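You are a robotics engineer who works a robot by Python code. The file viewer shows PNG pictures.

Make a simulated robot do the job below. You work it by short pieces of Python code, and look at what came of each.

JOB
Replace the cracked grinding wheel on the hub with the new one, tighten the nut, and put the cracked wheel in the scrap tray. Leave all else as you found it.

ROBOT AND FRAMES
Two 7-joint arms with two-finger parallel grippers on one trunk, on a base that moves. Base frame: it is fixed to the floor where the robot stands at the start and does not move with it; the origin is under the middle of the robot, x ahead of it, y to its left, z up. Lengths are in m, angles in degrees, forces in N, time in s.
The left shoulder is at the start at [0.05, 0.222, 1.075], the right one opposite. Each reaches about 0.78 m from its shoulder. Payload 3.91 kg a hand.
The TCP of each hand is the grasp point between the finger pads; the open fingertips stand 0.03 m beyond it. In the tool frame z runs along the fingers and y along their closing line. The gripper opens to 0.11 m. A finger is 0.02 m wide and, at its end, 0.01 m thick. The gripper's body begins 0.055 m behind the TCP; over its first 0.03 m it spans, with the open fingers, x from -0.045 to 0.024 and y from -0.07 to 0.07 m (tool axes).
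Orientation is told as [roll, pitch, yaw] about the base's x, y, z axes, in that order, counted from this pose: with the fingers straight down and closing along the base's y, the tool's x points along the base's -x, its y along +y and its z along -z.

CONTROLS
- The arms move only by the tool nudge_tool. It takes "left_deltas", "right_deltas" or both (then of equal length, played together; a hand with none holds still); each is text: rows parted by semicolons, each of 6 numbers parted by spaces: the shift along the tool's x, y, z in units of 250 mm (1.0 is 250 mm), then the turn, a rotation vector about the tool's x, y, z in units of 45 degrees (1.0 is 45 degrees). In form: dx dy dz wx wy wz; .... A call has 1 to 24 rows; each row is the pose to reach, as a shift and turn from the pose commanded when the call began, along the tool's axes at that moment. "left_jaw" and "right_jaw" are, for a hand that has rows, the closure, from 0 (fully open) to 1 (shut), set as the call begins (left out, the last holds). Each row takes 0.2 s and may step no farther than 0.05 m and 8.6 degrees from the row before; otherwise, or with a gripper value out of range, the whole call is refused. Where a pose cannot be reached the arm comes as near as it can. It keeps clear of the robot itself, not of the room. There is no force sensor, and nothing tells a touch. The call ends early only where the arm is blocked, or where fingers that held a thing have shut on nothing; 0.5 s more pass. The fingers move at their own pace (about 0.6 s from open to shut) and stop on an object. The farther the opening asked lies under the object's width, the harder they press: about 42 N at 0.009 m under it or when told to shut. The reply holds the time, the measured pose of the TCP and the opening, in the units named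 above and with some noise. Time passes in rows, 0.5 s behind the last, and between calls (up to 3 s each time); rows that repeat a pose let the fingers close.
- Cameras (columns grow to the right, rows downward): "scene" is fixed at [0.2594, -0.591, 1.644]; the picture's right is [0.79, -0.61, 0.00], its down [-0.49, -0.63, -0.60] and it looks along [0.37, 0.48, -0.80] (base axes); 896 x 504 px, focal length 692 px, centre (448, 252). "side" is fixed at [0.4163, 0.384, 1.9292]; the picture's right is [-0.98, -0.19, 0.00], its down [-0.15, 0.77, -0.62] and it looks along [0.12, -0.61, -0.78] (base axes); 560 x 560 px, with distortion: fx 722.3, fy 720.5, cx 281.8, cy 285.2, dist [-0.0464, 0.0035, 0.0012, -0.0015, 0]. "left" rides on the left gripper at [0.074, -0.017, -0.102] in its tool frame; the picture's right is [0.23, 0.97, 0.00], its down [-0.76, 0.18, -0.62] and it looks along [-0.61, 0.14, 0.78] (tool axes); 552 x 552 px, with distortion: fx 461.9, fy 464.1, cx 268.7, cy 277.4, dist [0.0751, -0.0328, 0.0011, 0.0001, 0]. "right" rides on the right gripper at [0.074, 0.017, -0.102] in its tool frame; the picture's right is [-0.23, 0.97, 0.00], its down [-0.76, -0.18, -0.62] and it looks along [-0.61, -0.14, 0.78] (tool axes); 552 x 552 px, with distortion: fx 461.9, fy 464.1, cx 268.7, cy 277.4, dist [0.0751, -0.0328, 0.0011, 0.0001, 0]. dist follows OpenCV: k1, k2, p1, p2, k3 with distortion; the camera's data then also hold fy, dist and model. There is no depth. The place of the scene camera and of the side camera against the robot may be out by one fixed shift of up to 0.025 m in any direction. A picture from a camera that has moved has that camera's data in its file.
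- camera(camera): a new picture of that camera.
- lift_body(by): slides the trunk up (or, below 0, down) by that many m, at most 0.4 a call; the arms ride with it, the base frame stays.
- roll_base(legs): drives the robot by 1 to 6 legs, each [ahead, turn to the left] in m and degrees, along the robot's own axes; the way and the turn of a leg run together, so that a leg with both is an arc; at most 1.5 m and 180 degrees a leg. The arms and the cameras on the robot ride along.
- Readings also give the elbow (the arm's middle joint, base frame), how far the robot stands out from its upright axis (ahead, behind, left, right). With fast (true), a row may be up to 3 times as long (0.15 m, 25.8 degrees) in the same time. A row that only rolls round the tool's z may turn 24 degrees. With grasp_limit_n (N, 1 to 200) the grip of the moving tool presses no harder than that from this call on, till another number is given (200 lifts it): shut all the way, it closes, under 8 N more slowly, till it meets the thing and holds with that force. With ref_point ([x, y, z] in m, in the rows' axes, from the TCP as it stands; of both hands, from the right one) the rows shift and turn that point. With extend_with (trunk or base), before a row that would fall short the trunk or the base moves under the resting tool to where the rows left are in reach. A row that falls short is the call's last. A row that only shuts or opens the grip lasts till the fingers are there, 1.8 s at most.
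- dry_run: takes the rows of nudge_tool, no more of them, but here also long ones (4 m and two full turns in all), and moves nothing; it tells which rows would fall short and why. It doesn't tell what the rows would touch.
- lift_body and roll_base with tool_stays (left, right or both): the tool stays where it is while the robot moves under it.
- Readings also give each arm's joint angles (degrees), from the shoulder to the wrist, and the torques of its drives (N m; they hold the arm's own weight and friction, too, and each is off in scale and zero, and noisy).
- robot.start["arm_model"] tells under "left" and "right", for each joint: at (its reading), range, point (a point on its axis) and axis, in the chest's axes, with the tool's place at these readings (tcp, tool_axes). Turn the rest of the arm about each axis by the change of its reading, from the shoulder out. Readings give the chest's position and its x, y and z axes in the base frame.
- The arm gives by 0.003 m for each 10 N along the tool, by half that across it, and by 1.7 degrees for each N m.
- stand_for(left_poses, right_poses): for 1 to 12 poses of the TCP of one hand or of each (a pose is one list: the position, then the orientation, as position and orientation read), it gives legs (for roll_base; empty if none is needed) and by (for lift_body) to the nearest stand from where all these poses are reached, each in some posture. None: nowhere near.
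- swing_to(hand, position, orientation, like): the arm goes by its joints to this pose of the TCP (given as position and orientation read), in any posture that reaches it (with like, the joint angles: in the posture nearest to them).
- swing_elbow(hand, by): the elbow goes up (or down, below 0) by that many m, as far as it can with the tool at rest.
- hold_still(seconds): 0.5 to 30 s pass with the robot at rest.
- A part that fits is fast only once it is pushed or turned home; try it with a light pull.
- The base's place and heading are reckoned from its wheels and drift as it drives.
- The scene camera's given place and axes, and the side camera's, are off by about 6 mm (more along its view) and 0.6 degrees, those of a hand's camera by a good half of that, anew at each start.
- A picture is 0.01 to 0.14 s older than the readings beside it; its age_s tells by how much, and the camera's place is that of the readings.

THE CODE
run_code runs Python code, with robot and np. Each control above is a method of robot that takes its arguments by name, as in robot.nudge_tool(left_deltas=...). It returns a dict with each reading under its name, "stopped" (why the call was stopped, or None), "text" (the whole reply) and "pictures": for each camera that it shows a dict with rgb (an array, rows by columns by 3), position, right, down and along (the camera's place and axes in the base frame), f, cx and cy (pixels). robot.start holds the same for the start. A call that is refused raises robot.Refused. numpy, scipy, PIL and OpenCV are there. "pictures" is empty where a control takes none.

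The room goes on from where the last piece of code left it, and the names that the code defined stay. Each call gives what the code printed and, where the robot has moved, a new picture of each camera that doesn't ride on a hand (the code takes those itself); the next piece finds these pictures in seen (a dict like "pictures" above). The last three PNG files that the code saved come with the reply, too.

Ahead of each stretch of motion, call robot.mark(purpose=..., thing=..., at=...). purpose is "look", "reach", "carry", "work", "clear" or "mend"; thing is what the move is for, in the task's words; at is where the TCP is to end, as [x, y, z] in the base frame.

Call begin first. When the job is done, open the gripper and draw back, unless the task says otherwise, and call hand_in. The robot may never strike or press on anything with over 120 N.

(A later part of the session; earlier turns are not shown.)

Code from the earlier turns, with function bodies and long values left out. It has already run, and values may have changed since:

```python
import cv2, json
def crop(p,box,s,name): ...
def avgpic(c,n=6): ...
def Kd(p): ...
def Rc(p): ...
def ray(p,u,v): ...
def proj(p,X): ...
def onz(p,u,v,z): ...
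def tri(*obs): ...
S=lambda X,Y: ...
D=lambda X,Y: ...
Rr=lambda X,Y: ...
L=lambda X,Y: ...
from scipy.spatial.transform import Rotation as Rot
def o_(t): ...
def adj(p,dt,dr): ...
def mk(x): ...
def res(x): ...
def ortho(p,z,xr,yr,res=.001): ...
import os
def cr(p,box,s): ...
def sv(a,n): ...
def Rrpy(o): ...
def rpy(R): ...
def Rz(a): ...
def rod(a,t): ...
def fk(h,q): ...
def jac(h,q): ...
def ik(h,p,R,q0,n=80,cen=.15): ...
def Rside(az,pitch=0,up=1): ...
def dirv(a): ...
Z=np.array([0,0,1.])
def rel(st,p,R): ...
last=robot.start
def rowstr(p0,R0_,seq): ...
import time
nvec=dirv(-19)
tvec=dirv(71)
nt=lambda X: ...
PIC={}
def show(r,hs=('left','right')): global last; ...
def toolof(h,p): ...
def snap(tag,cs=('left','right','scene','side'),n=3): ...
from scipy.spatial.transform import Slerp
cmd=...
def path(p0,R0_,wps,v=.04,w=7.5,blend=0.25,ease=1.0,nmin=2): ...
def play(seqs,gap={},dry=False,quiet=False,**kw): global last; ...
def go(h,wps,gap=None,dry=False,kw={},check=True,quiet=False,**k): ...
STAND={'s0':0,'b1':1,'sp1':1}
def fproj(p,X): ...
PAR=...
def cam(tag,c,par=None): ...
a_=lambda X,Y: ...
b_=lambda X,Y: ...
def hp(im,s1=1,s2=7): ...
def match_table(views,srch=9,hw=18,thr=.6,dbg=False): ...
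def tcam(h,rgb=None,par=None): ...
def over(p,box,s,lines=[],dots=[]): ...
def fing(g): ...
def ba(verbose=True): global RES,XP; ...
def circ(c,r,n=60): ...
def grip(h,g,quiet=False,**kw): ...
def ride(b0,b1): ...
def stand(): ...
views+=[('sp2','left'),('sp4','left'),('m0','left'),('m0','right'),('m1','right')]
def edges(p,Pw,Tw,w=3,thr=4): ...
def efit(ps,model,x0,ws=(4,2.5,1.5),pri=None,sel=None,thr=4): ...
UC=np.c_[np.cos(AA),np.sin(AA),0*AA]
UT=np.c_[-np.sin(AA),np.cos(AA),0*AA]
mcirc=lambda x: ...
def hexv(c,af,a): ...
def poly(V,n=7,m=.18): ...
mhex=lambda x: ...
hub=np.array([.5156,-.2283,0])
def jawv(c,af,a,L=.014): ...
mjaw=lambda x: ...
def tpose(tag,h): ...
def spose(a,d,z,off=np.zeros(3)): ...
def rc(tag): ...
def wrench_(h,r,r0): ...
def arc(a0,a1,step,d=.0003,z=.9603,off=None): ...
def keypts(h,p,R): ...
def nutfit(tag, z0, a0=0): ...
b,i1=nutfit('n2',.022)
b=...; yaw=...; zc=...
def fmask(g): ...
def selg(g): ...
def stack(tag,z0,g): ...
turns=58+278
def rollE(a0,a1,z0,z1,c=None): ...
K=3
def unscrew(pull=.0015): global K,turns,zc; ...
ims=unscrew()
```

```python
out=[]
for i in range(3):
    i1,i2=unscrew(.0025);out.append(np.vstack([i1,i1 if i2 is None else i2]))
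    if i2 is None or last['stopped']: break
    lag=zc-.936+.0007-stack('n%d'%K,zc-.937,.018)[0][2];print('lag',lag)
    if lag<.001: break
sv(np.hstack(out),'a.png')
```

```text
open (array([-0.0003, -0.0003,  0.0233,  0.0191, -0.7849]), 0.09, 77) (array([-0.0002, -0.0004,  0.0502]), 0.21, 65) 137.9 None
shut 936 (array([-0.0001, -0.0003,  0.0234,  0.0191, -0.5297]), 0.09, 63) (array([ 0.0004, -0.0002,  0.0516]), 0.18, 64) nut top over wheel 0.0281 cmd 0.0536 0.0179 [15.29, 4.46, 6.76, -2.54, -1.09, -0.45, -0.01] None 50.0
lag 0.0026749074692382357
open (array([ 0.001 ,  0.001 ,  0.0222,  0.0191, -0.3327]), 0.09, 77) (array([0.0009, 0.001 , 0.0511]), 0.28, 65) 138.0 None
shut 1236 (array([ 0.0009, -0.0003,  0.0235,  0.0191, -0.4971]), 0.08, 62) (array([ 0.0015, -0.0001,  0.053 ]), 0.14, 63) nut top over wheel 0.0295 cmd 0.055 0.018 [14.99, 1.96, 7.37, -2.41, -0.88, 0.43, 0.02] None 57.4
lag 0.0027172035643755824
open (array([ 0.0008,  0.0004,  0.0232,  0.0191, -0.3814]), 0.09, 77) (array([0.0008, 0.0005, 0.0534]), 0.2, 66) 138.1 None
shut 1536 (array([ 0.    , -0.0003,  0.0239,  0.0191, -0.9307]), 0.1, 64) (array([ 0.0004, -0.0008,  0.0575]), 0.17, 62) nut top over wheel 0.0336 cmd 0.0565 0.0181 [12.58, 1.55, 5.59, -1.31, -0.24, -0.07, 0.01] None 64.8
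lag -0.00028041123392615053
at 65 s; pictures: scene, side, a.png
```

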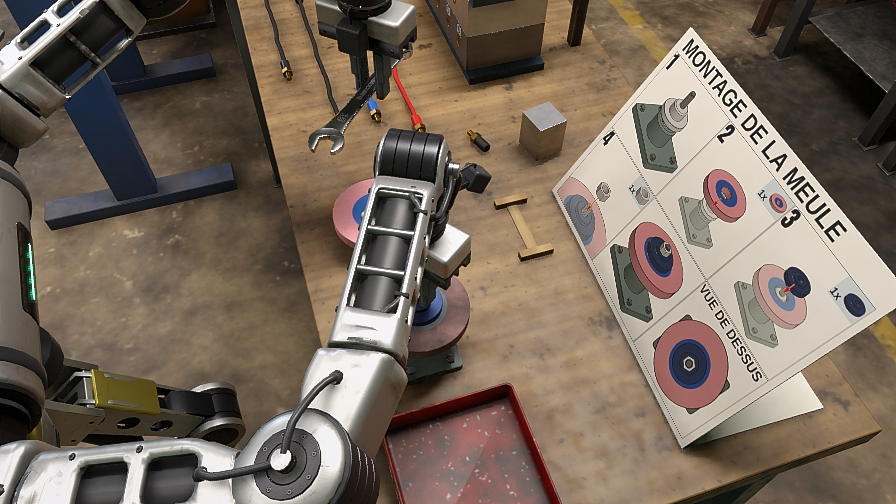

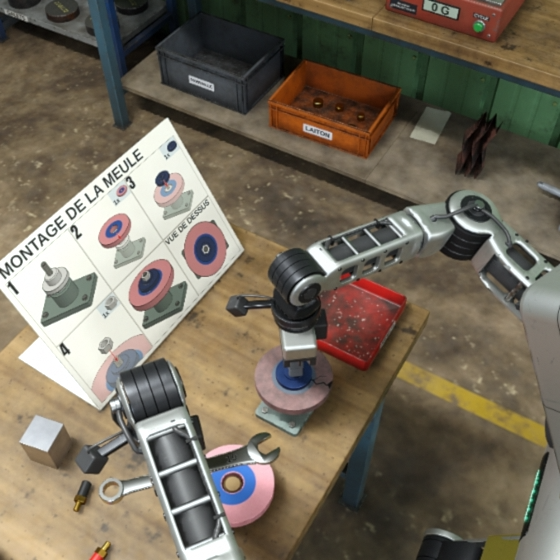

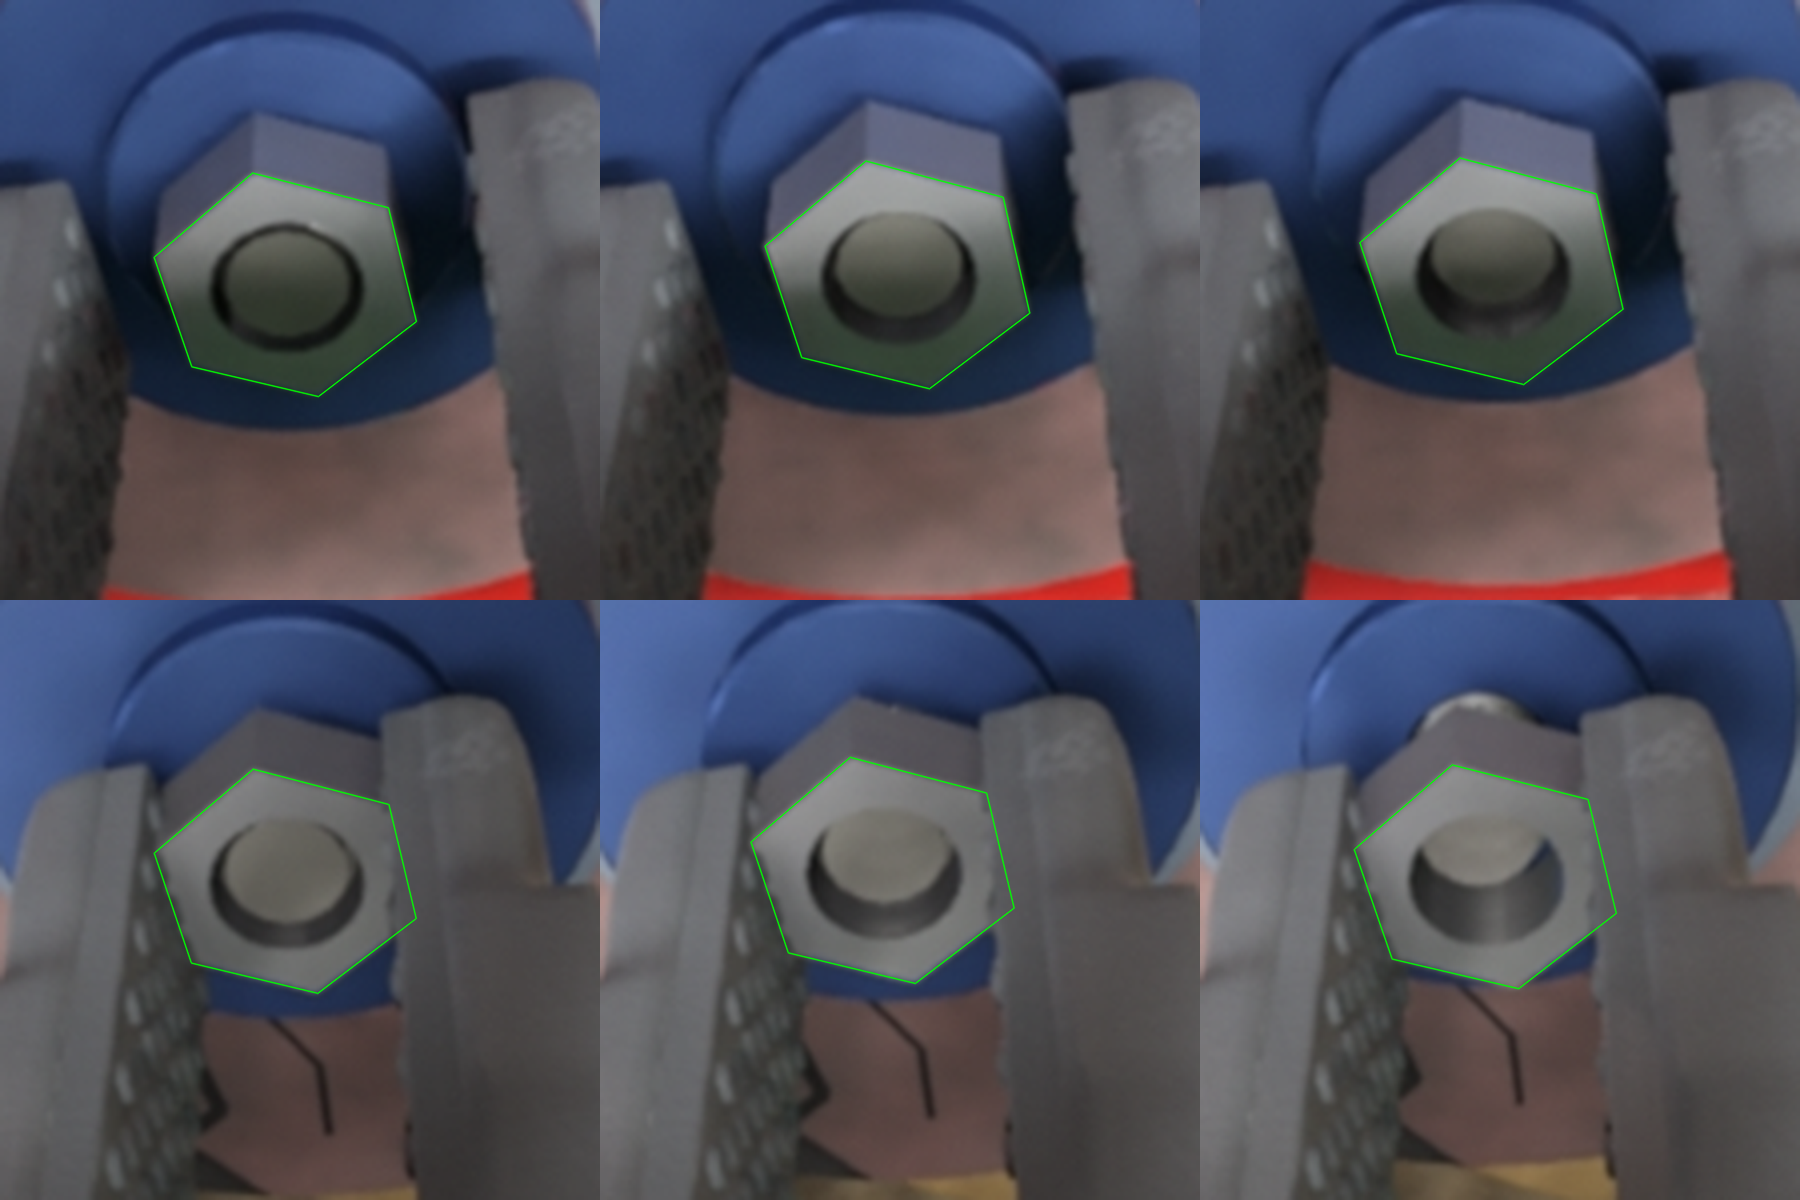

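```python
NUTP=.68*nvec-.19*tvec;FLP=.678*nvec-.095*tvec;print(NUTP,FLP)
robot.mark(purpose='carry',thing='nut',at=[float(v) for v in NUTP+.893*Z])
r=go('right',[(hub+1.012*Z,None,.008),((hub+NUTP)/2+1.015*Z,Rrpy([0,0,178])),(NUTP+.96*Z,Rrpy([0,0,161])),(NUTP+.90*Z,None,.022)],v=.035)
Q=snap('p1');STAND['p1']=2;b,i1=nutfit('p1',.0235);print(b)
sv(np.hstack([cr(Q['right'],(0,0,552,400),1.5),i1]),'a.png')
```

```text
[ 0.5811 -0.401   0.    ] [ 0.6101 -0.3106  0.    ]
t 67.7 stopped: None base [0.0707, -0.0031, -14.6] chest [0.0715, -0.0033, 1.0755] pics []
  right [0.5795, -0.4019, 0.9023] [0.2, 0.0, 161.3] gap 0.0181 q [94.5, 28.9, -96.7, 51.4, 95.9, -89.1, -153.7] tau [14.74, 0.34, 4.77, -0.62, 0.03, 0.1, 0.02]
  cmd right [ 0.5811 -0.401   0.9   ] [  0.   0. 161.]
  cam-tool left [0.6253 0.0184 1.076 ] [  -0.12    0.18 -152.84]
  cam-tool right [ 0.581  -0.4019  0.8995] [  0.06  -0.23 161.34]
(array([ 0.0007, -0.    ,  0.0227,  0.0191, -0.7544]), 0.11, 63)
at 68 s; pictures: scene, side, a.png
```

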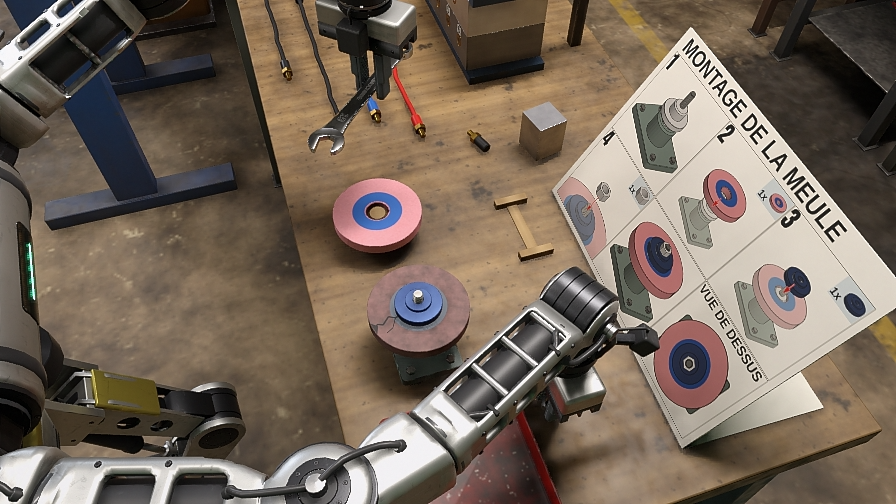

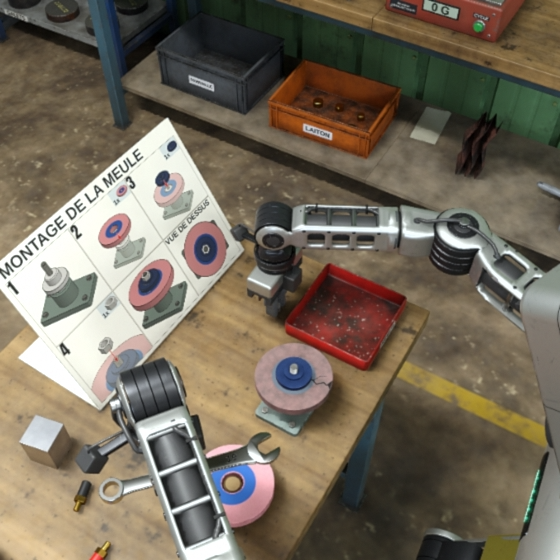

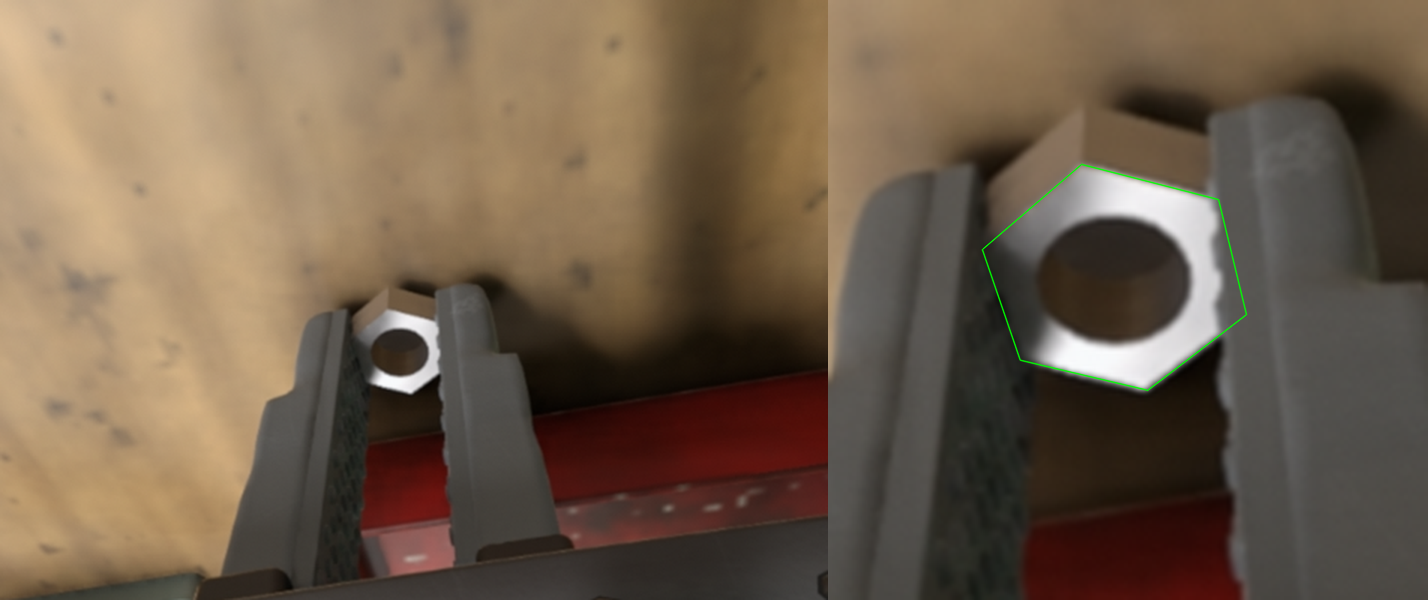

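```python
r=go('right',[(NUTP+.8917*Z,None)],v=.008,ease=.5)
Q=snap('p2',('right',));STAND['p2']=2
robot.mark(purpose='reach',thing='flange',at=[.5156,-.2283,.968])
s_=[cmd['right']]+path(*cmd['right'],[(NUTP+.92*Z,None,.02),(NUTP+1.0*Z+[-.01,.03,0],None),(hub+1.012*Z+[.008,-.02,0],None),(hub+.995*Z,None,.02),(hub+.9678*Z,None,.012)])
print(play({'right':s_},dry=True));r=play({'right':s_},{'right':.078})
Q=snap('f1');STAND['f1']=2
def flfit(tag,x0,g,pri=(.003,.003,.003)):
    p=tcam('right',PIC[tag]['right']['rgb'])
    x,m,n=efit([p],lambda x:(x[:3]+.0284*UC,UT),x0,ws=(6,3,1.5),pri=np.array(pri),sel=selg(g));return (x,m,n),over(p,(120,90,420,390),2.5,[circ(x,.0284)])
b,im=flfit('f1',[0,0,.0225],.078);print(b,stack('f1',.032,.078));sv(im,'a.png')
```

```text
t 68.7 stopped: None base [0.0707, -0.0031, -14.6] chest [0.0715, -0.0033, 1.0755] pics []
  right [0.5793, -0.4023, 0.8928] [0.0, -0.2, 161.2] gap 0.0181 q [93.6, 28.9, -96.6, 51.4, 95.5, -88.3, -153.7] tau [14.65, 0.05, 4.71, -0.31, 0.01, 0.12, 0.04]
  cmd right [ 0.5811 -0.401   0.8917] [  0.   0. 161.]
  cam-tool right [ 0.5806 -0.4032  0.8926] [ -0.02  -0.17 161.29]
every row is in reach
t 72.3 stopped: None base [0.0707, -0.0031, -14.6] chest [0.0718, -0.0019, 1.074] pics []
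  right [0.5147, -0.2298, 0.9691] [0.0, -0.3, 161.2] gap 0.0781 q [104.1, 27.0, -94.5, 84.7, 102.4, -93.3, -118.2] tau [12.55, -0.66, 5.86, -1.49, 0.03, 0.11, -0.01]
  cmd right [ 0.5156 -0.2283  0.9678] [  0.   0. 161.]
  cam-tool left [0.6253 0.0184 1.076 ] [  -0.12    0.18 -152.84]
  cam-tool right [ 0.5153 -0.2305  0.9684] [ -0.04  -0.29 161.3 ]
(array([-0.0006, -0.0015,  0.0244]), 0.14, 93) (array([-0.0004, -0.0015,  0.0339]), 0.1, 73)
at 72 s; pictures: scene, side, a.png
```

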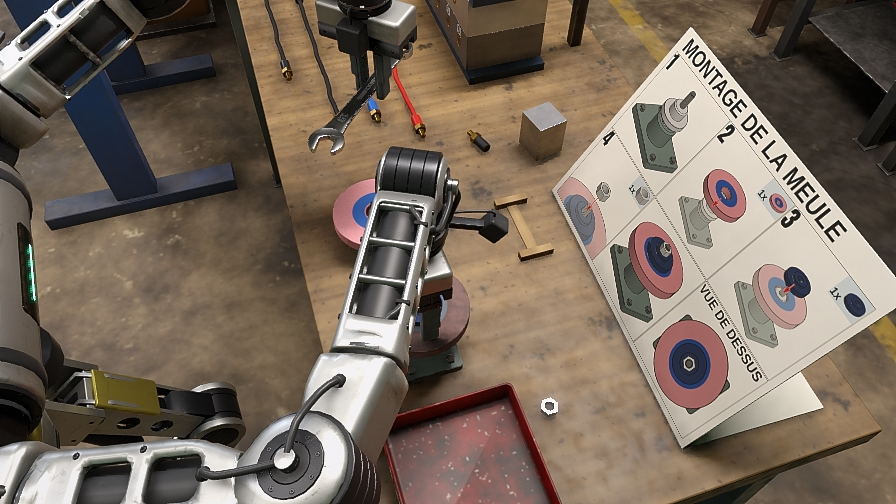

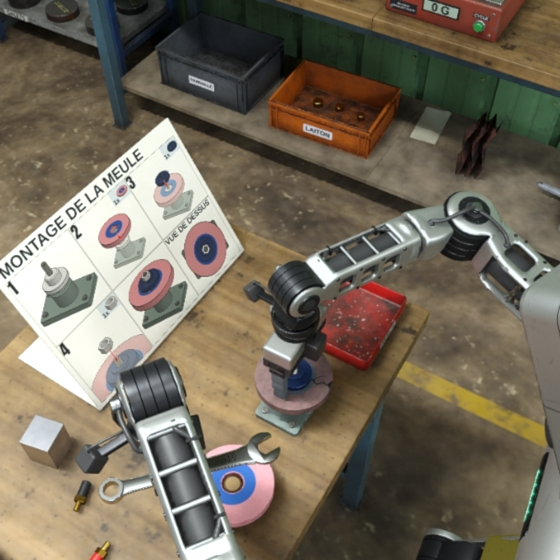

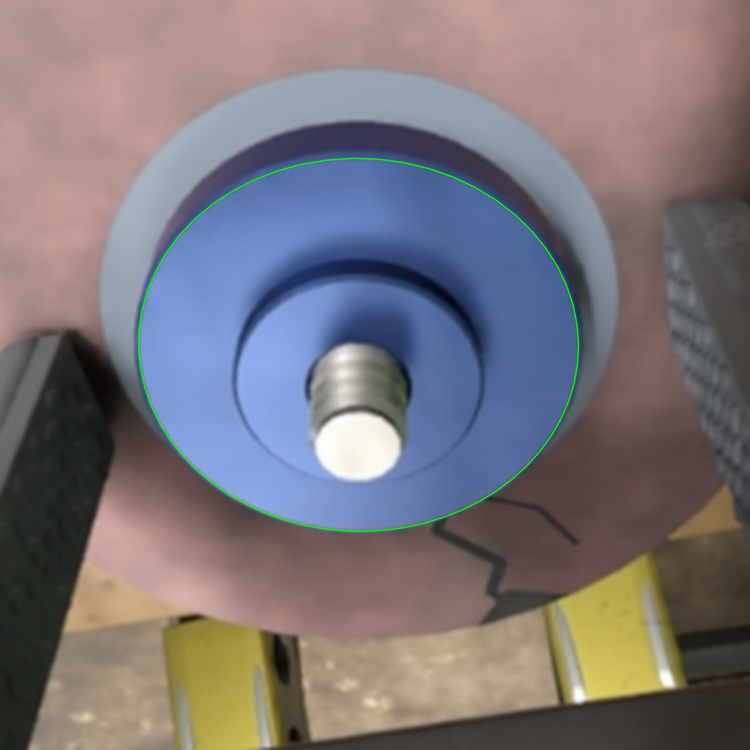

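```python
p_,R_=cmd['right'];HF=p_+R_@np.array([-.0004,-.0012,.0016])
r=play({'right':[(HF,R_)]},{'right':.066},quiet=True)
r=grip('right',0)
Q=snap('f2',('right',));STAND['f2']=2;b,i1=flfit('f2',[0,0,.0228],.056);print(b,stack('f2',.032,.056))
if .05<r['right_finger_gap']<.06:
    robot.mark(purpose='carry',thing='flange',at=[float(v) for v in FLP+.891*Z])
    r=go('right',[(HF+.040*Z,None)],v=.008)
    Q=snap('f3');STAND['f3']=2;b,i2=flfit('f3',b[0],.056);print(b)
    sv(np.hstack([i1,i2]),'a.png')
```

```text
t 74.1 stopped: None base [0.0707, -0.0031, -14.6] chest [0.0717, -0.0019, 1.074] pics []
  right [0.5143, -0.2276, 0.9676] [0.0, -0.3, 161.2] gap 0.0572 q [103.9, 26.9, -94.5, 84.8, 102.3, -93.1, -118.1] tau [12.71, 0.42, 5.77, -1.12, 0.01, 0.05, 0.02]
  cmd right [ 0.5156 -0.227   0.9662] [  0.   0. 161.]
  cam-tool right [ 0.5151 -0.2281  0.9671] [  0.07  -0.25 161.2 ]
(array([-0.0004, -0.0003,  0.0226]), 0.11, 65) (array([-0.0002, -0.0008,  0.0322]), 0.13, 46)
t 75.9 stopped: None base [0.0707, -0.0031, -14.6] chest [0.0718, -0.002, 1.074] pics []
  right [0.5139, -0.2295, 1.006] [0.1, -0.3, 161.2] gap 0.0572 q [106.9, 26.0, -91.9, 82.3, 104.5, -97.6, -118.9] tau [13.94, -0.01, 6.47, -1.64, 0.08, 0.07, 0.01]
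  cmd right [ 0.5156 -0.227   1.0062] [  0.   0. 161.]
  cam-tool left [0.6254 0.0184 1.076 ] [  -0.14    0.17 -152.84]
  cam-tool right [ 0.5153 -0.2294  1.0046] [  0.14  -0.27 161.41]
(array([-0.0004, -0.0003,  0.0226]), 0.11, 63)
at 76 s; pictures: scene, side, a.png
```

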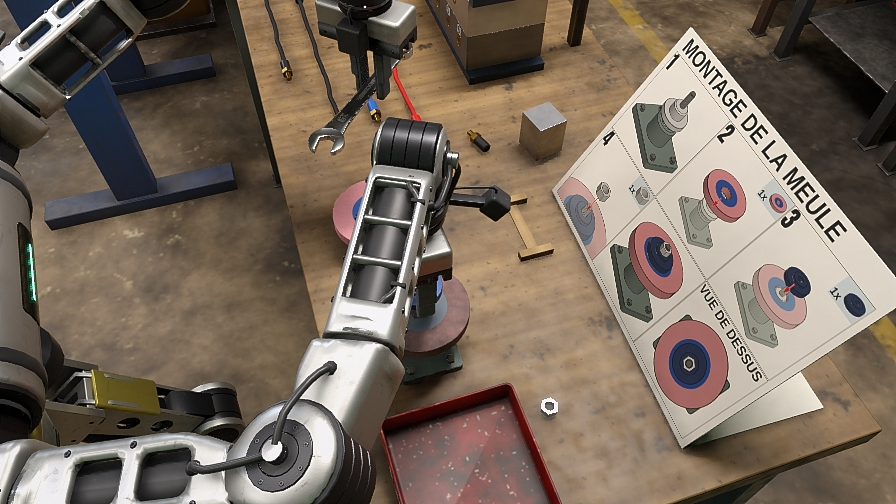

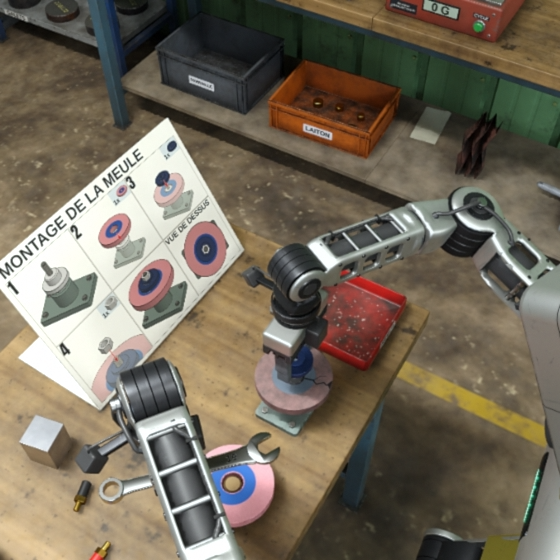

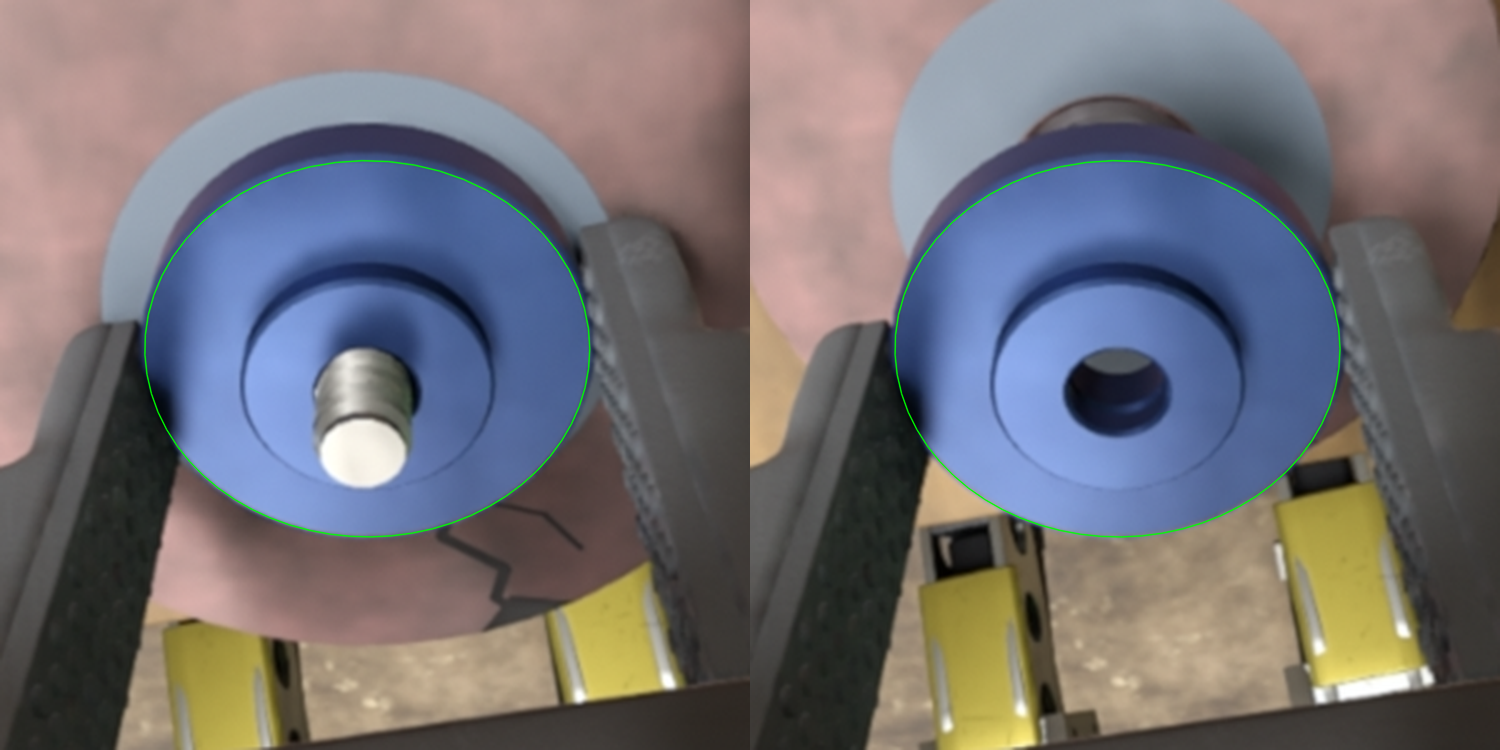

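```python
r=go('right',[(FLP+1.0*Z-.012*dirv(-41),None),(FLP+.95*Z,None),(FLP+.905*Z,None,.025),(FLP+.890*Z,None,.008)],v=.035)
Q=snap('f4',('right','side'));STAND['f4']=2;b,i2=flfit('f4',[0,0,.0226],.056);print(b);sv(i2,'a.png')
# wheel thickness and the new wheel, from the pictures so far
views+=[('n1','left'),('p1','right')];match_table(views);ba(False)
ps=[cam('s0','left'),cam('m0','left'),cam('s0','scene'),cam('s0','side'),cam('b1','left')]
NB,*e=efit(ps,mcirc,[.5743,-.0484,.901,.035],ws=(3,2,1.5));print('new blotter',NB,e)
NW,*e=efit(ps,mcirc,[*NB[:3],.0625],ws=(2,1.5));print('new rim',NW,e)
sv(np.hstack([over(cam('s0','left'),(125,195,285,335),5.5,[circ(NB[:3]-t*Z,.0625) for t in(0,.016,.02)]+[circ(NB[:3],.016)]),over(cam('s0','right'),(345,195,505,335),5.5,[circ(hub+(.936-t)*Z,.0625) for t in(0,.016,.02)])]),'b.png')
def box(p,R,xr,yr,zr):
    c=lambda i,j,k:p+R@np.array([xr[i],yr[j],zr[k]])
    return [c(0,0,0),c(0,1,0),c(1,1,0),c(1,0,0),c(0,0,0),c(0,0,1),c(0,1,1),c(0,1,0),c(0,1,1),c(1,1,1),c(1,1,0),c(1,1,1),c(1,0,1),c(1,0,0),c(1,0,1),c(0,0,1)]
p_,R_=tpose('sp1','left')
sv(over(cam('sp1','scene'),(470,40,600,190),7,[box(p_,R_,(-.024,.024),(-.056,.056),(-.10,-.055)),box(p_,R_,(-.01,.01),(.025,.035),(-.04,.03)),box(p_,R_,(-.01,.01),(-.025,-.040),(-.04,.005))]),'c.png')
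```

```text
t 78.4 stopped: None base [0.0707, -0.0031, -14.6] chest [0.0712, -0.0033, 1.0755] pics []
  right [0.6108, -0.3118, 0.8915] [0.0, -0.3, 161.2] gap 0.0572 q [93.2, 16.7, -96.4, 46.8, 96.0, -88.3, -146.0] tau [16.22, -0.4, 4.8, -0.9, 0.03, 0.11, 0.01]
  cmd right [ 0.6101 -0.3106  0.89  ] [  0.   0. 161.]
  cam-tool right [ 0.6115 -0.3124  0.8916] [  0.09  -0.29 161.27]
(array([-0.0005, -0.0003,  0.0229]), 0.16, 66)
211 {('s0', 'scene'): 152, ('s0', 'side'): 162, ('m0', 'left'): 18, ('b1', 'left'): 50, ('n1', 'left'): 60, ('m1', 'right'): 44, ('sp1', 'left'): 13, ('s0', 'left'): 40, ('sp4', 'left'): 20, ('b1', 'right'): 22, ('s0', 'right'): 30, ('m0', 'right'): 15, ('p1', 'right'): 4, ('sp1', 'scene'): 7, ('sp1', 'side'): 2}
new blotter [ 0.5741 -0.0486  0.9023  0.0347] [0.11, 381]
new rim [ 0.5742 -0.0486  0.9016  0.0622] [0.12, 371]
at 78 s; pictures: scene, side, a.png, b.png, c.png
```

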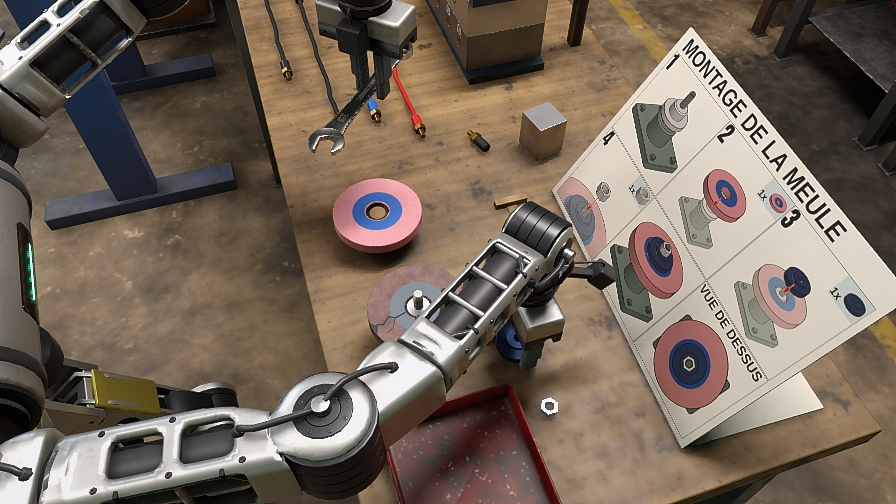

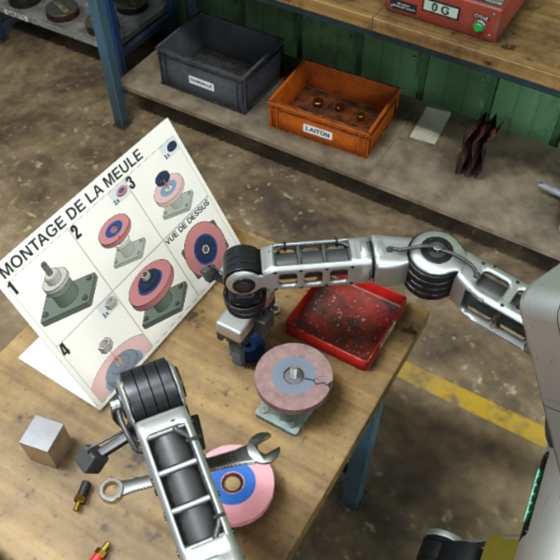

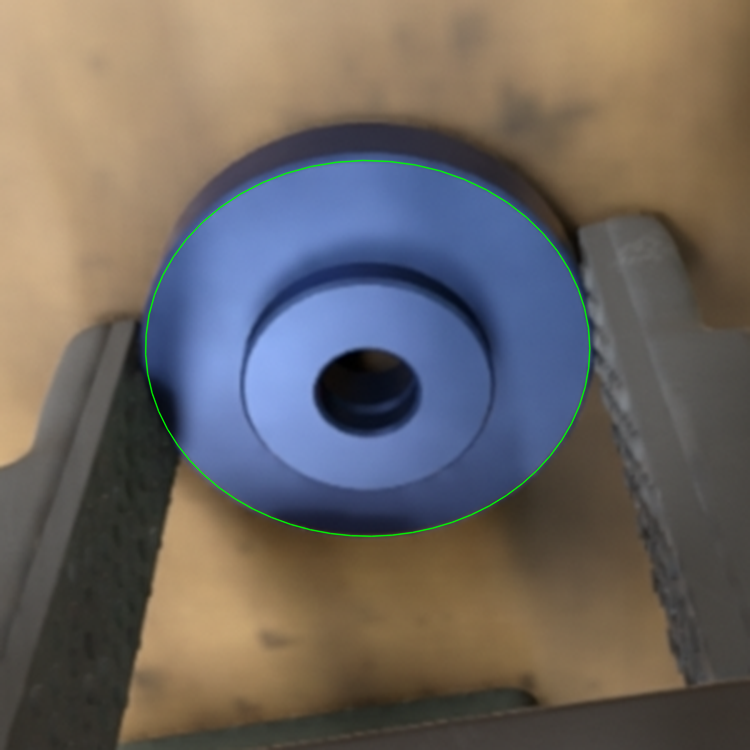

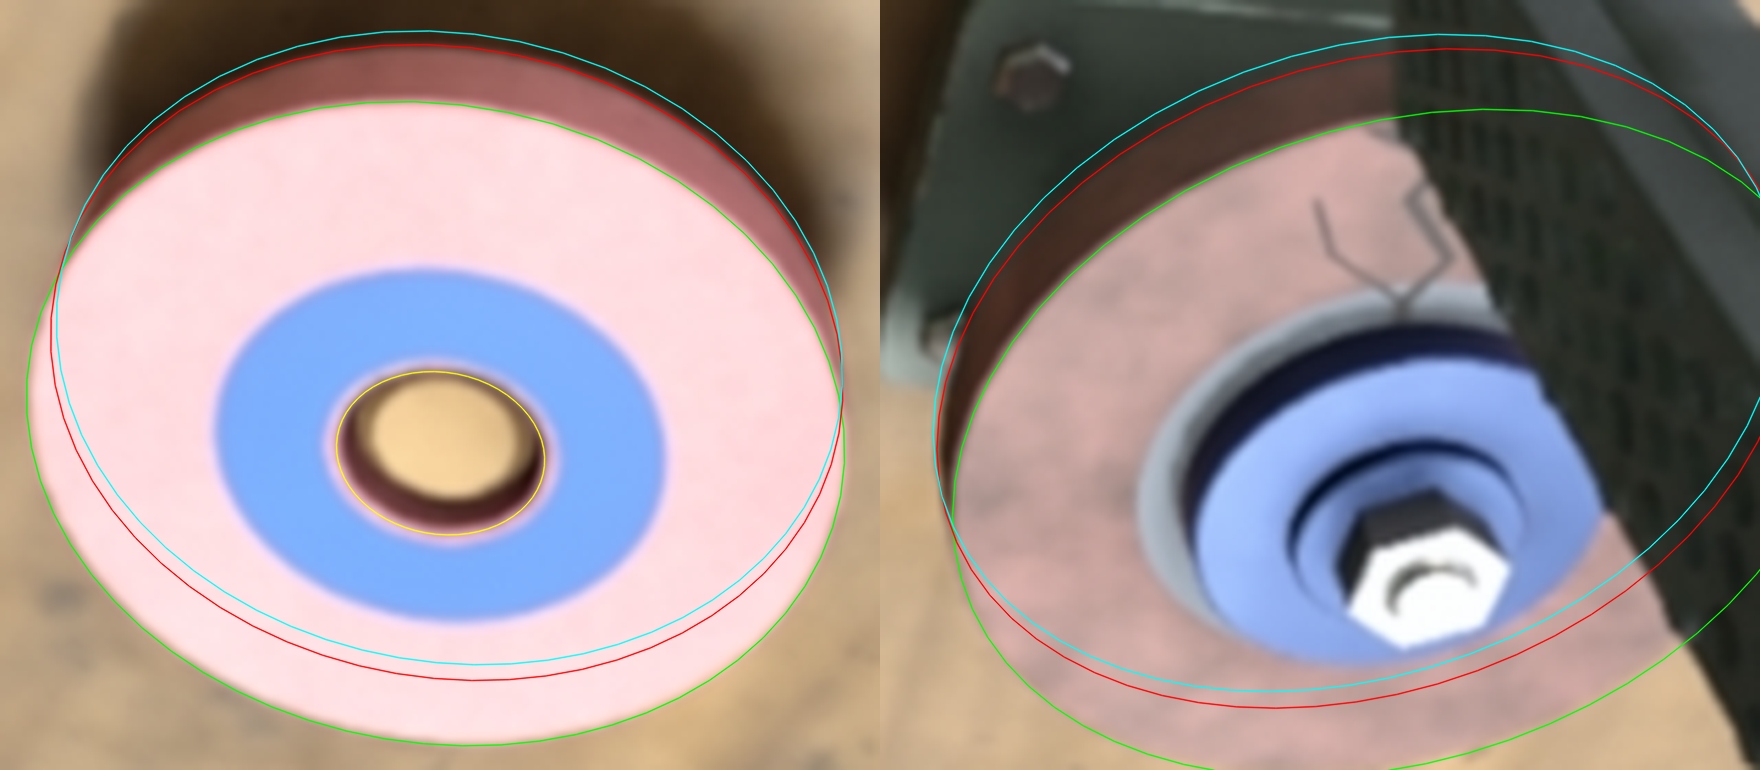

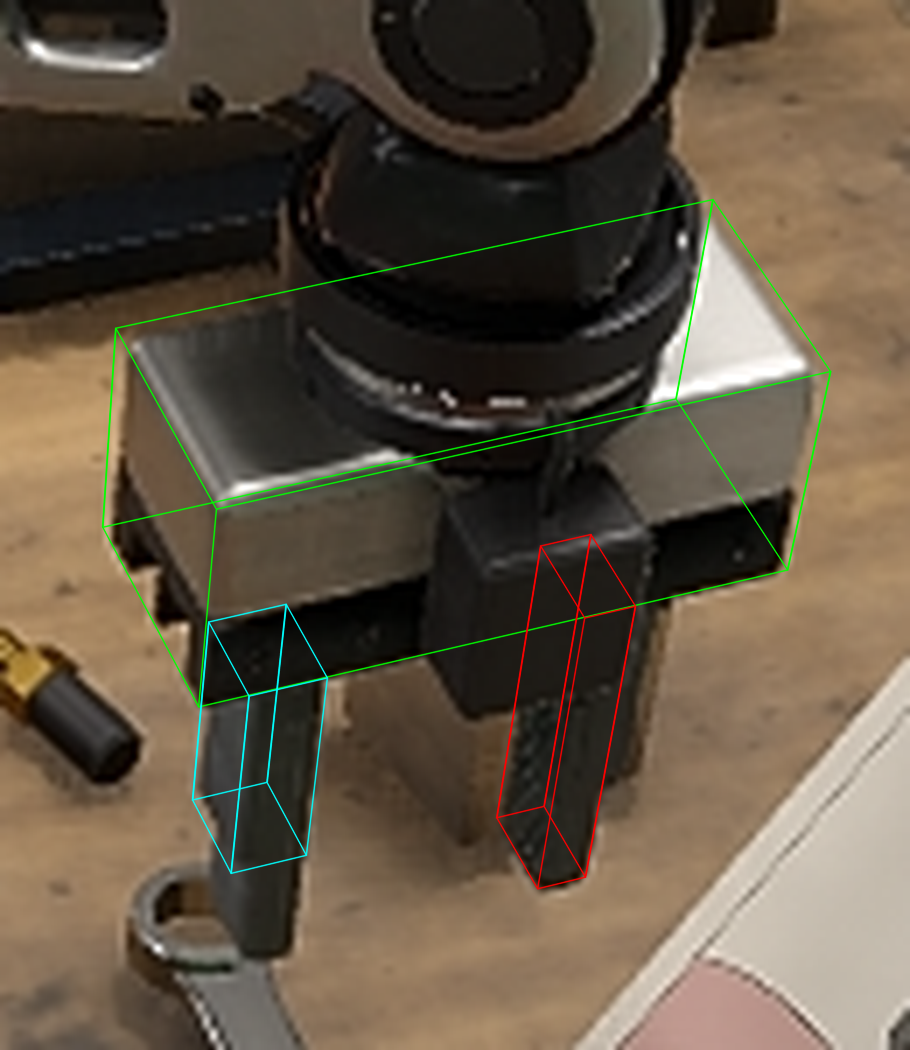

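```python
def ortho_nt(p,z,nr,tr,res):
    ns=np.arange(nr[1],nr[0],-res);ts=np.arange(tr[1],tr[0],-res);T,N=np.meshgrid(ts,ns);uv=fproj(p,N.reshape(-1,1)*nvec+T.reshape(-1,1)*tvec+z*Z)-.5
    im=cv2.remap(p['rgb'],uv[:,0].reshape(N.shape).astype('f4'),uv[:,1].reshape(N.shape).astype('f4'),cv2.INTER_CUBIC)
    for v in np.arange(np.ceil(nr[0]*50)/50,nr[1],.02): y=int(round((nr[1]-v)/res));cv2.line(im,(0,y),(25,y),(0,255,0));cv2.putText(im,'%.2f'%v,(28,y+4),0,.4,(0,255,0))
    for v in np.arange(np.ceil(tr[0]*50)/50,tr[1],.02): x=int(round((tr[1]-v)/res));cv2.line(im,(x,0),(x,12),(0,255,0));cv2.putText(im,'%.2f'%v,(x-16,24),0,.33,(0,255,0))
    return im
zt=PAR['zt'][0];print(zt,nt(NB[:3]),nt(hub))
sv(np.hstack([ortho_nt(cam(*v),zt,(.40,.56),(.06,.24),.0003) for v in [('s0','left'),('n1','left'),('p1','side')]]),'a.png')
sv(np.hstack([ortho_nt(cam(*v),.891,(.42,.66),(-.36,-.12),.0004) for v in [('m0','right'),('s0','right'),('m0','side')]]),'b.png')
nw=np.r_[NB[:2],0];tray=.556*nvec-.239*tvec
for cz in(1.14,1.19):
    st=stand()[:3]+(cz,)
    for nme,p,R in [('hubpre',hub-.108*dirv(0)+.928*Z,Rside(0,0,-1)),('hubup',hub-.066*dirv(0)+.985*Z,Rside(0,0,-1)),('hubup-15',hub-.066*dirv(-15)+.985*Z,Rside(-15,0,-1)),('newpre',nw-.108*nvec+.894*Z,Rside(-19,0,-1)),('newup',nw-.073*nvec+.985*Z,Rside(-19,0,-1))]+[('tray%d_%d'%(a,pt),tray-d*dirv(a)+.915*Z,Rside(a,pt,-1)) for a in(-64,-19,26) for pt,d in((17,.05),(45,.08))]:
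        q,e,m=ik('right',*rel(st,p,R),[57,48,-93,120,-30,-79,4]);k=fk('right',q)[2];print(cz,nme,q.round(),round(e,4),round(m),'elb',k[3].round(2),'wr',k[5].round(2))
```

```text
0.8580424769618211 [0.559 0.141 0.902] [ 0.562 -0.048  0.   ]
1.14 hubpre [ 32.  56. -86. 135. -58. -67.   9.] 0.0 9 elb [ 0.15 -0.46 -0.15] wr [ 0.2  -0.18 -0.21]
1.14 hubup [ 45.  54. -84. 137. -41. -68.   2.] 0.0 7 elb [ 0.19 -0.45 -0.13] wr [ 0.24 -0.17 -0.16]
1.14 hubup-15 [ 29.  36. -70. 134. -47. -83. -16.] 0.0 10 elb [ 0.18 -0.38 -0.22] wr [ 0.23 -0.1  -0.16]
1.14 newpre [ 16.  -6. -75.  92. -75. -82. -11.] 0.0 17 elb [ 0.13 -0.17 -0.28] wr [ 0.2   0.11 -0.25]
1.14 newup [ 26.  -8. -71. 100. -64. -85. -25.] 0.0 15 elb [ 0.18 -0.16 -0.26] wr [ 0.24  0.1  -0.15]
1.14 tray-64_17 [  3.   4. -24. 119. -63. -87. -33.] 0.0 25 elb [ 0.08 -0.23 -0.3 ] wr [ 0.32 -0.12 -0.17]
1.14 tray-64_45 [  98.   39. -119.  125.   51. -101.   49.] 0.0 14 elb [ 0.29 -0.4   0.02] wr [ 0.33 -0.13 -0.09]
1.14 tray-19_17 [ 42.  78. -84. 136. -28. -64.  15.] 0.0 8 elb [ 0.11 -0.51 -0.06] wr [ 0.24 -0.28 -0.17]
1.14 tray-19_45 [ 57.  83. -81. 142.  24. -65. -10.] 0.0 2 elb [ 0.1  -0.52 -0.03] wr [ 0.25 -0.28 -0.09]
1.14 tray26_17 [  41.   91.  -76.  110. -152.  -23.  131.] 0.0 12 elb [ 0.06 -0.52 -0.01] wr [ 0.29 -0.45 -0.17]
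1.14 tray26_45 [  58.   95.  -78.  116.  110.  -30. -126.] 0.0 28 elb [ 0.05 -0.52  0.01] wr [ 0.3  -0.44 -0.09]
1.19 hubpre [ 27.  53. -87. 125. -66. -66.  16.] 0.0 19 elb [ 0.14 -0.45 -0.17] wr [ 0.2  -0.18 -0.26]
1.19 hubup [ 39.  53. -86. 130. -51. -65.   8.] 0.0 14 elb [ 0.17 -0.45 -0.15] wr [ 0.24 -0.17 -0.21]
1.19 hubup-15 [ 26.  37. -74. 127. -54. -80.  -7.] 0.0 17 elb [ 0.17 -0.38 -0.22] wr [ 0.23 -0.1  -0.21]
1.19 newpre [ 15.  -6. -77.  82. -76. -81.  -1.] 0.0 17 elb [ 0.13 -0.17 -0.28] wr [ 0.2   0.11 -0.3 ]
1.19 newup [ 24.  -6. -73.  94. -66. -83. -16.] 0.0 17 elb [ 0.17 -0.17 -0.27] wr [ 0.24  0.1  -0.21]
1.19 tray-64_17 [  2.  10. -28. 112. -61. -87. -21.] 0.0 28 elb [ 0.08 -0.26 -0.29] wr [ 0.32 -0.12 -0.22]
1.19 tray-64_45 [  81.   41. -110.  121.   38. -105.   45.] 0.0 10 elb [ 0.28 -0.4  -0.05] wr [ 0.33 -0.13 -0.14]
1.19 tray-19_17 [ 36.  73. -85. 128. -37. -64.  20.] 0.0 16 elb [ 0.11 -0.5  -0.08] wr [ 0.24 -0.28 -0.22]
1.19 tray-19_45 [ 49.  79. -84. 137.  12. -61.  -4.] 0.0 7 elb [ 0.11 -0.51 -0.05] wr [ 0.25 -0.28 -0.14]
1.19 tray26_17 [  58.   85. -101.  103. -141.  -28.  117.] 0.0 23 elb [ 0.09 -0.52 -0.03] wr [ 0.29 -0.45 -0.22]
1.19 tray26_45 [  51.   91.  -81.  112.  111.  -22. -133.] 0.0 32 elb [ 0.06 -0.52 -0.01] wr [ 0.3  -0.44 -0.14]
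at 78 s; pictures: a.png, b.png
```

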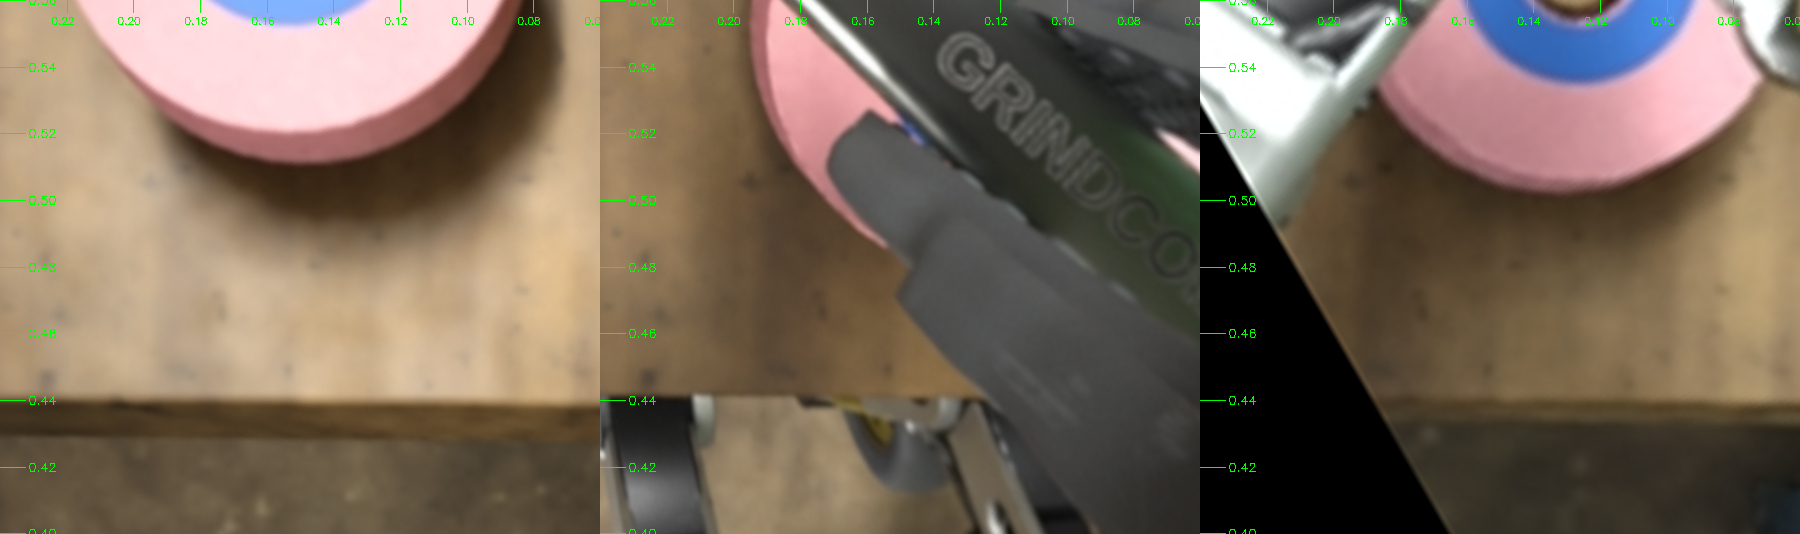

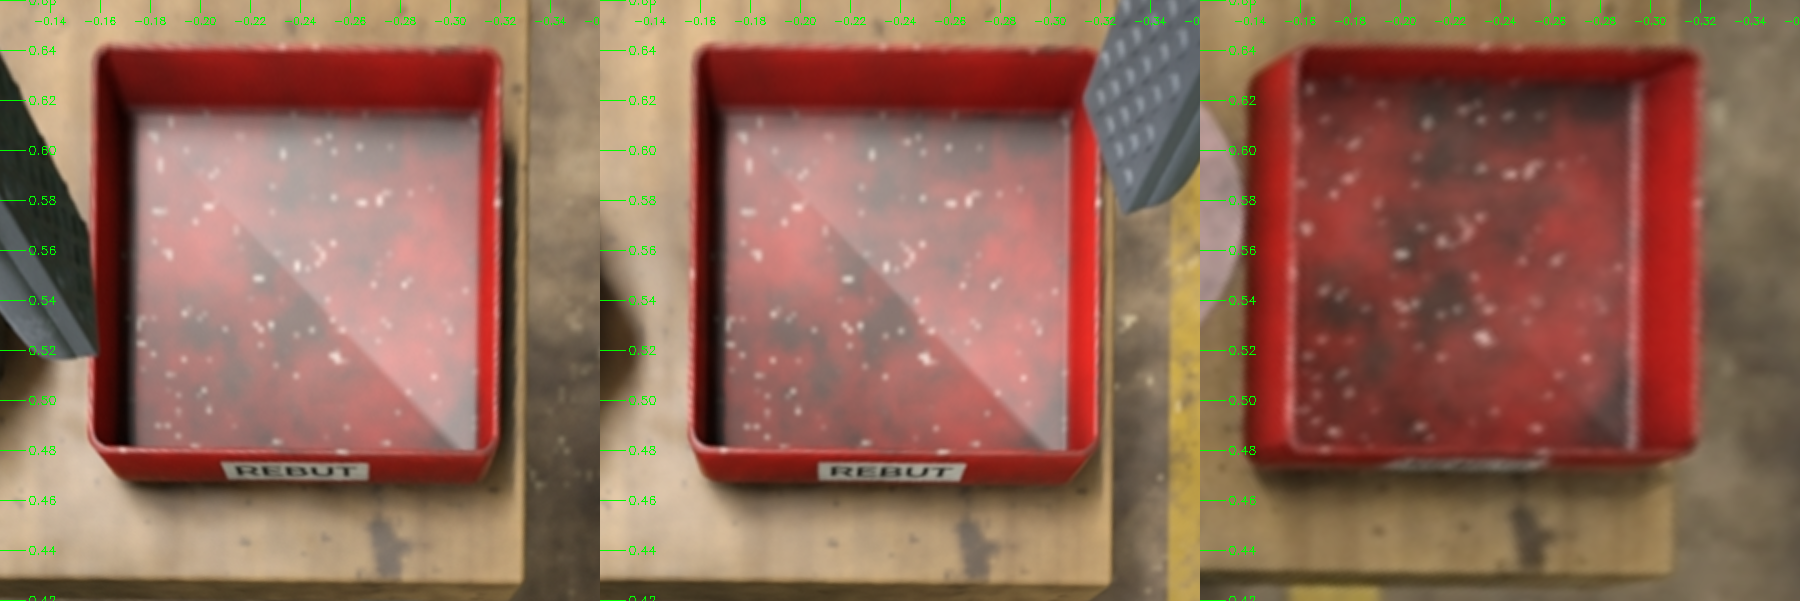

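```python
tray=.560*nvec-.238*tvec
robot.mark(purpose='clear',thing='flange',at=[float(v) for v in FLP+1.005*Z])
r=grip('right',.074,quiet=True)
PIC['f5']={'right':avgpic('right',2)};STAND['f5']=2
r=show(robot.lift_body(by=.115))
for h in cmd: cmd[h]=(cmd[h][0]+.115*Z,cmd[h][1])
Q=snap('f6');STAND['f6']=2
sv(np.hstack([cr(Q['left'],(0,0,552,420),1.6),cr(Q['right'],(0,0,552,420),1.6)]),'a.png')
AZ=-5
Rs=Rside(AZ,0,-1);sl=Slerp([0,1],Rot.from_matrix(np.array([cmd['right'][1],Rs])))
wp=[(np.array([.53,-.295,1.02]),sl(.22).as_matrix()),(np.array([.43,-.25,.985]),sl(.62).as_matrix()),(hub-.112*dirv(AZ)+.928*Z,Rs)]
print(go('right',wp,dry=True))
q=np.array(last['right_joint angles'])
for p,R in path(*cmd['right'],wp):
    q,e,m=ik('right',*rel(stand(),p,R),q,n=20);tip=p+.03*R[:,2];print(q.round(),round(e,3),'tip r',np.linalg.norm((tip-hub)[:2]).round(3),tip[2].round(3))
```

```text
t 81.0 stopped: None base [0.0707, -0.0031, -14.6] chest [0.0718, -0.0025, 1.1904] pics []
  left [0.627, 0.0197, 1.1901] [-0.1, 0.0, -152.8] gap 0.0187 q [110.7, 23.8, -88.5, 62.4, 102.5, -107.5, -97.5] tau [14.44, -0.02, 6.67, -0.95, 0.16, -0.3, -0.1]
  right [0.6109, -0.312, 1.0069] [0.0, -0.2, 161.1] gap 0.0743 q [93.9, 16.6, -98.2, 46.8, 97.5, -87.5, -146.1] tau [15.54, 0.7, 4.71, -0.51, 0.03, -0.04, 0.07]
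  cam-tool left [0.6242 0.0198 1.1905] [  -0.14    0.08 -152.8 ]
  cam-tool right [ 0.6112 -0.312   1.0067] [  0.07  -0.13 161.25]
(17, 'every row is in reach')
[  93.   20.  -96.   53.   96.  -86. -142.] 0.0 tip r 0.12 0.976
[  93.   28.  -94.   67.   94.  -82. -133.] 0.0 tip r 0.105 0.98
[  93.   37.  -92.   81.   92.  -77. -123.] 0.0 tip r 0.087 0.985
[  91.   44.  -90.   94.   88.  -72. -113.] 0.0 tip r 0.071 0.99
[  89.   50.  -89.  104.   83.  -66. -104.] 0.0 tip r 0.058 0.989
[ 85.  55. -88. 113.  75. -60. -95.] 0.0 tip r 0.048 0.985
[ 81.  60. -87. 121.  65. -55. -84.] 0.0 tip r 0.042 0.981
[ 76.  63. -86. 127.  52. -51. -72.] 0.0 tip r 0.042 0.977
[ 68.  66. -85. 133.  36. -49. -58.] 0.0 tip r 0.049 0.973
[ 60.  68. -83. 138.  18. -49. -45.] 0.0 tip r 0.059 0.97
[ 50.  67. -81. 140.   0. -50. -33.] 0.0 tip r 0.064 0.964
[ 41.  64. -80. 139. -16. -53. -22.] 0.0 tip r 0.066 0.957
[ 33.  61. -78. 138. -32. -56. -13.] 0.0 tip r 0.069 0.95
[ 26.  57. -78. 134. -45. -59.  -6.] 0.0 tip r 0.073 0.943
[ 20.  53. -77. 130. -57. -63.   2.] 0.0 tip r 0.077 0.935
[ 16.  49. -76. 127. -65. -66.   7.] 0.0 tip r 0.081 0.93
[ 15.  48. -75. 125. -68. -66.   8.] 0.0 tip r 0.082 0.928
at 81 s; pictures: scene, side, a.png
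```

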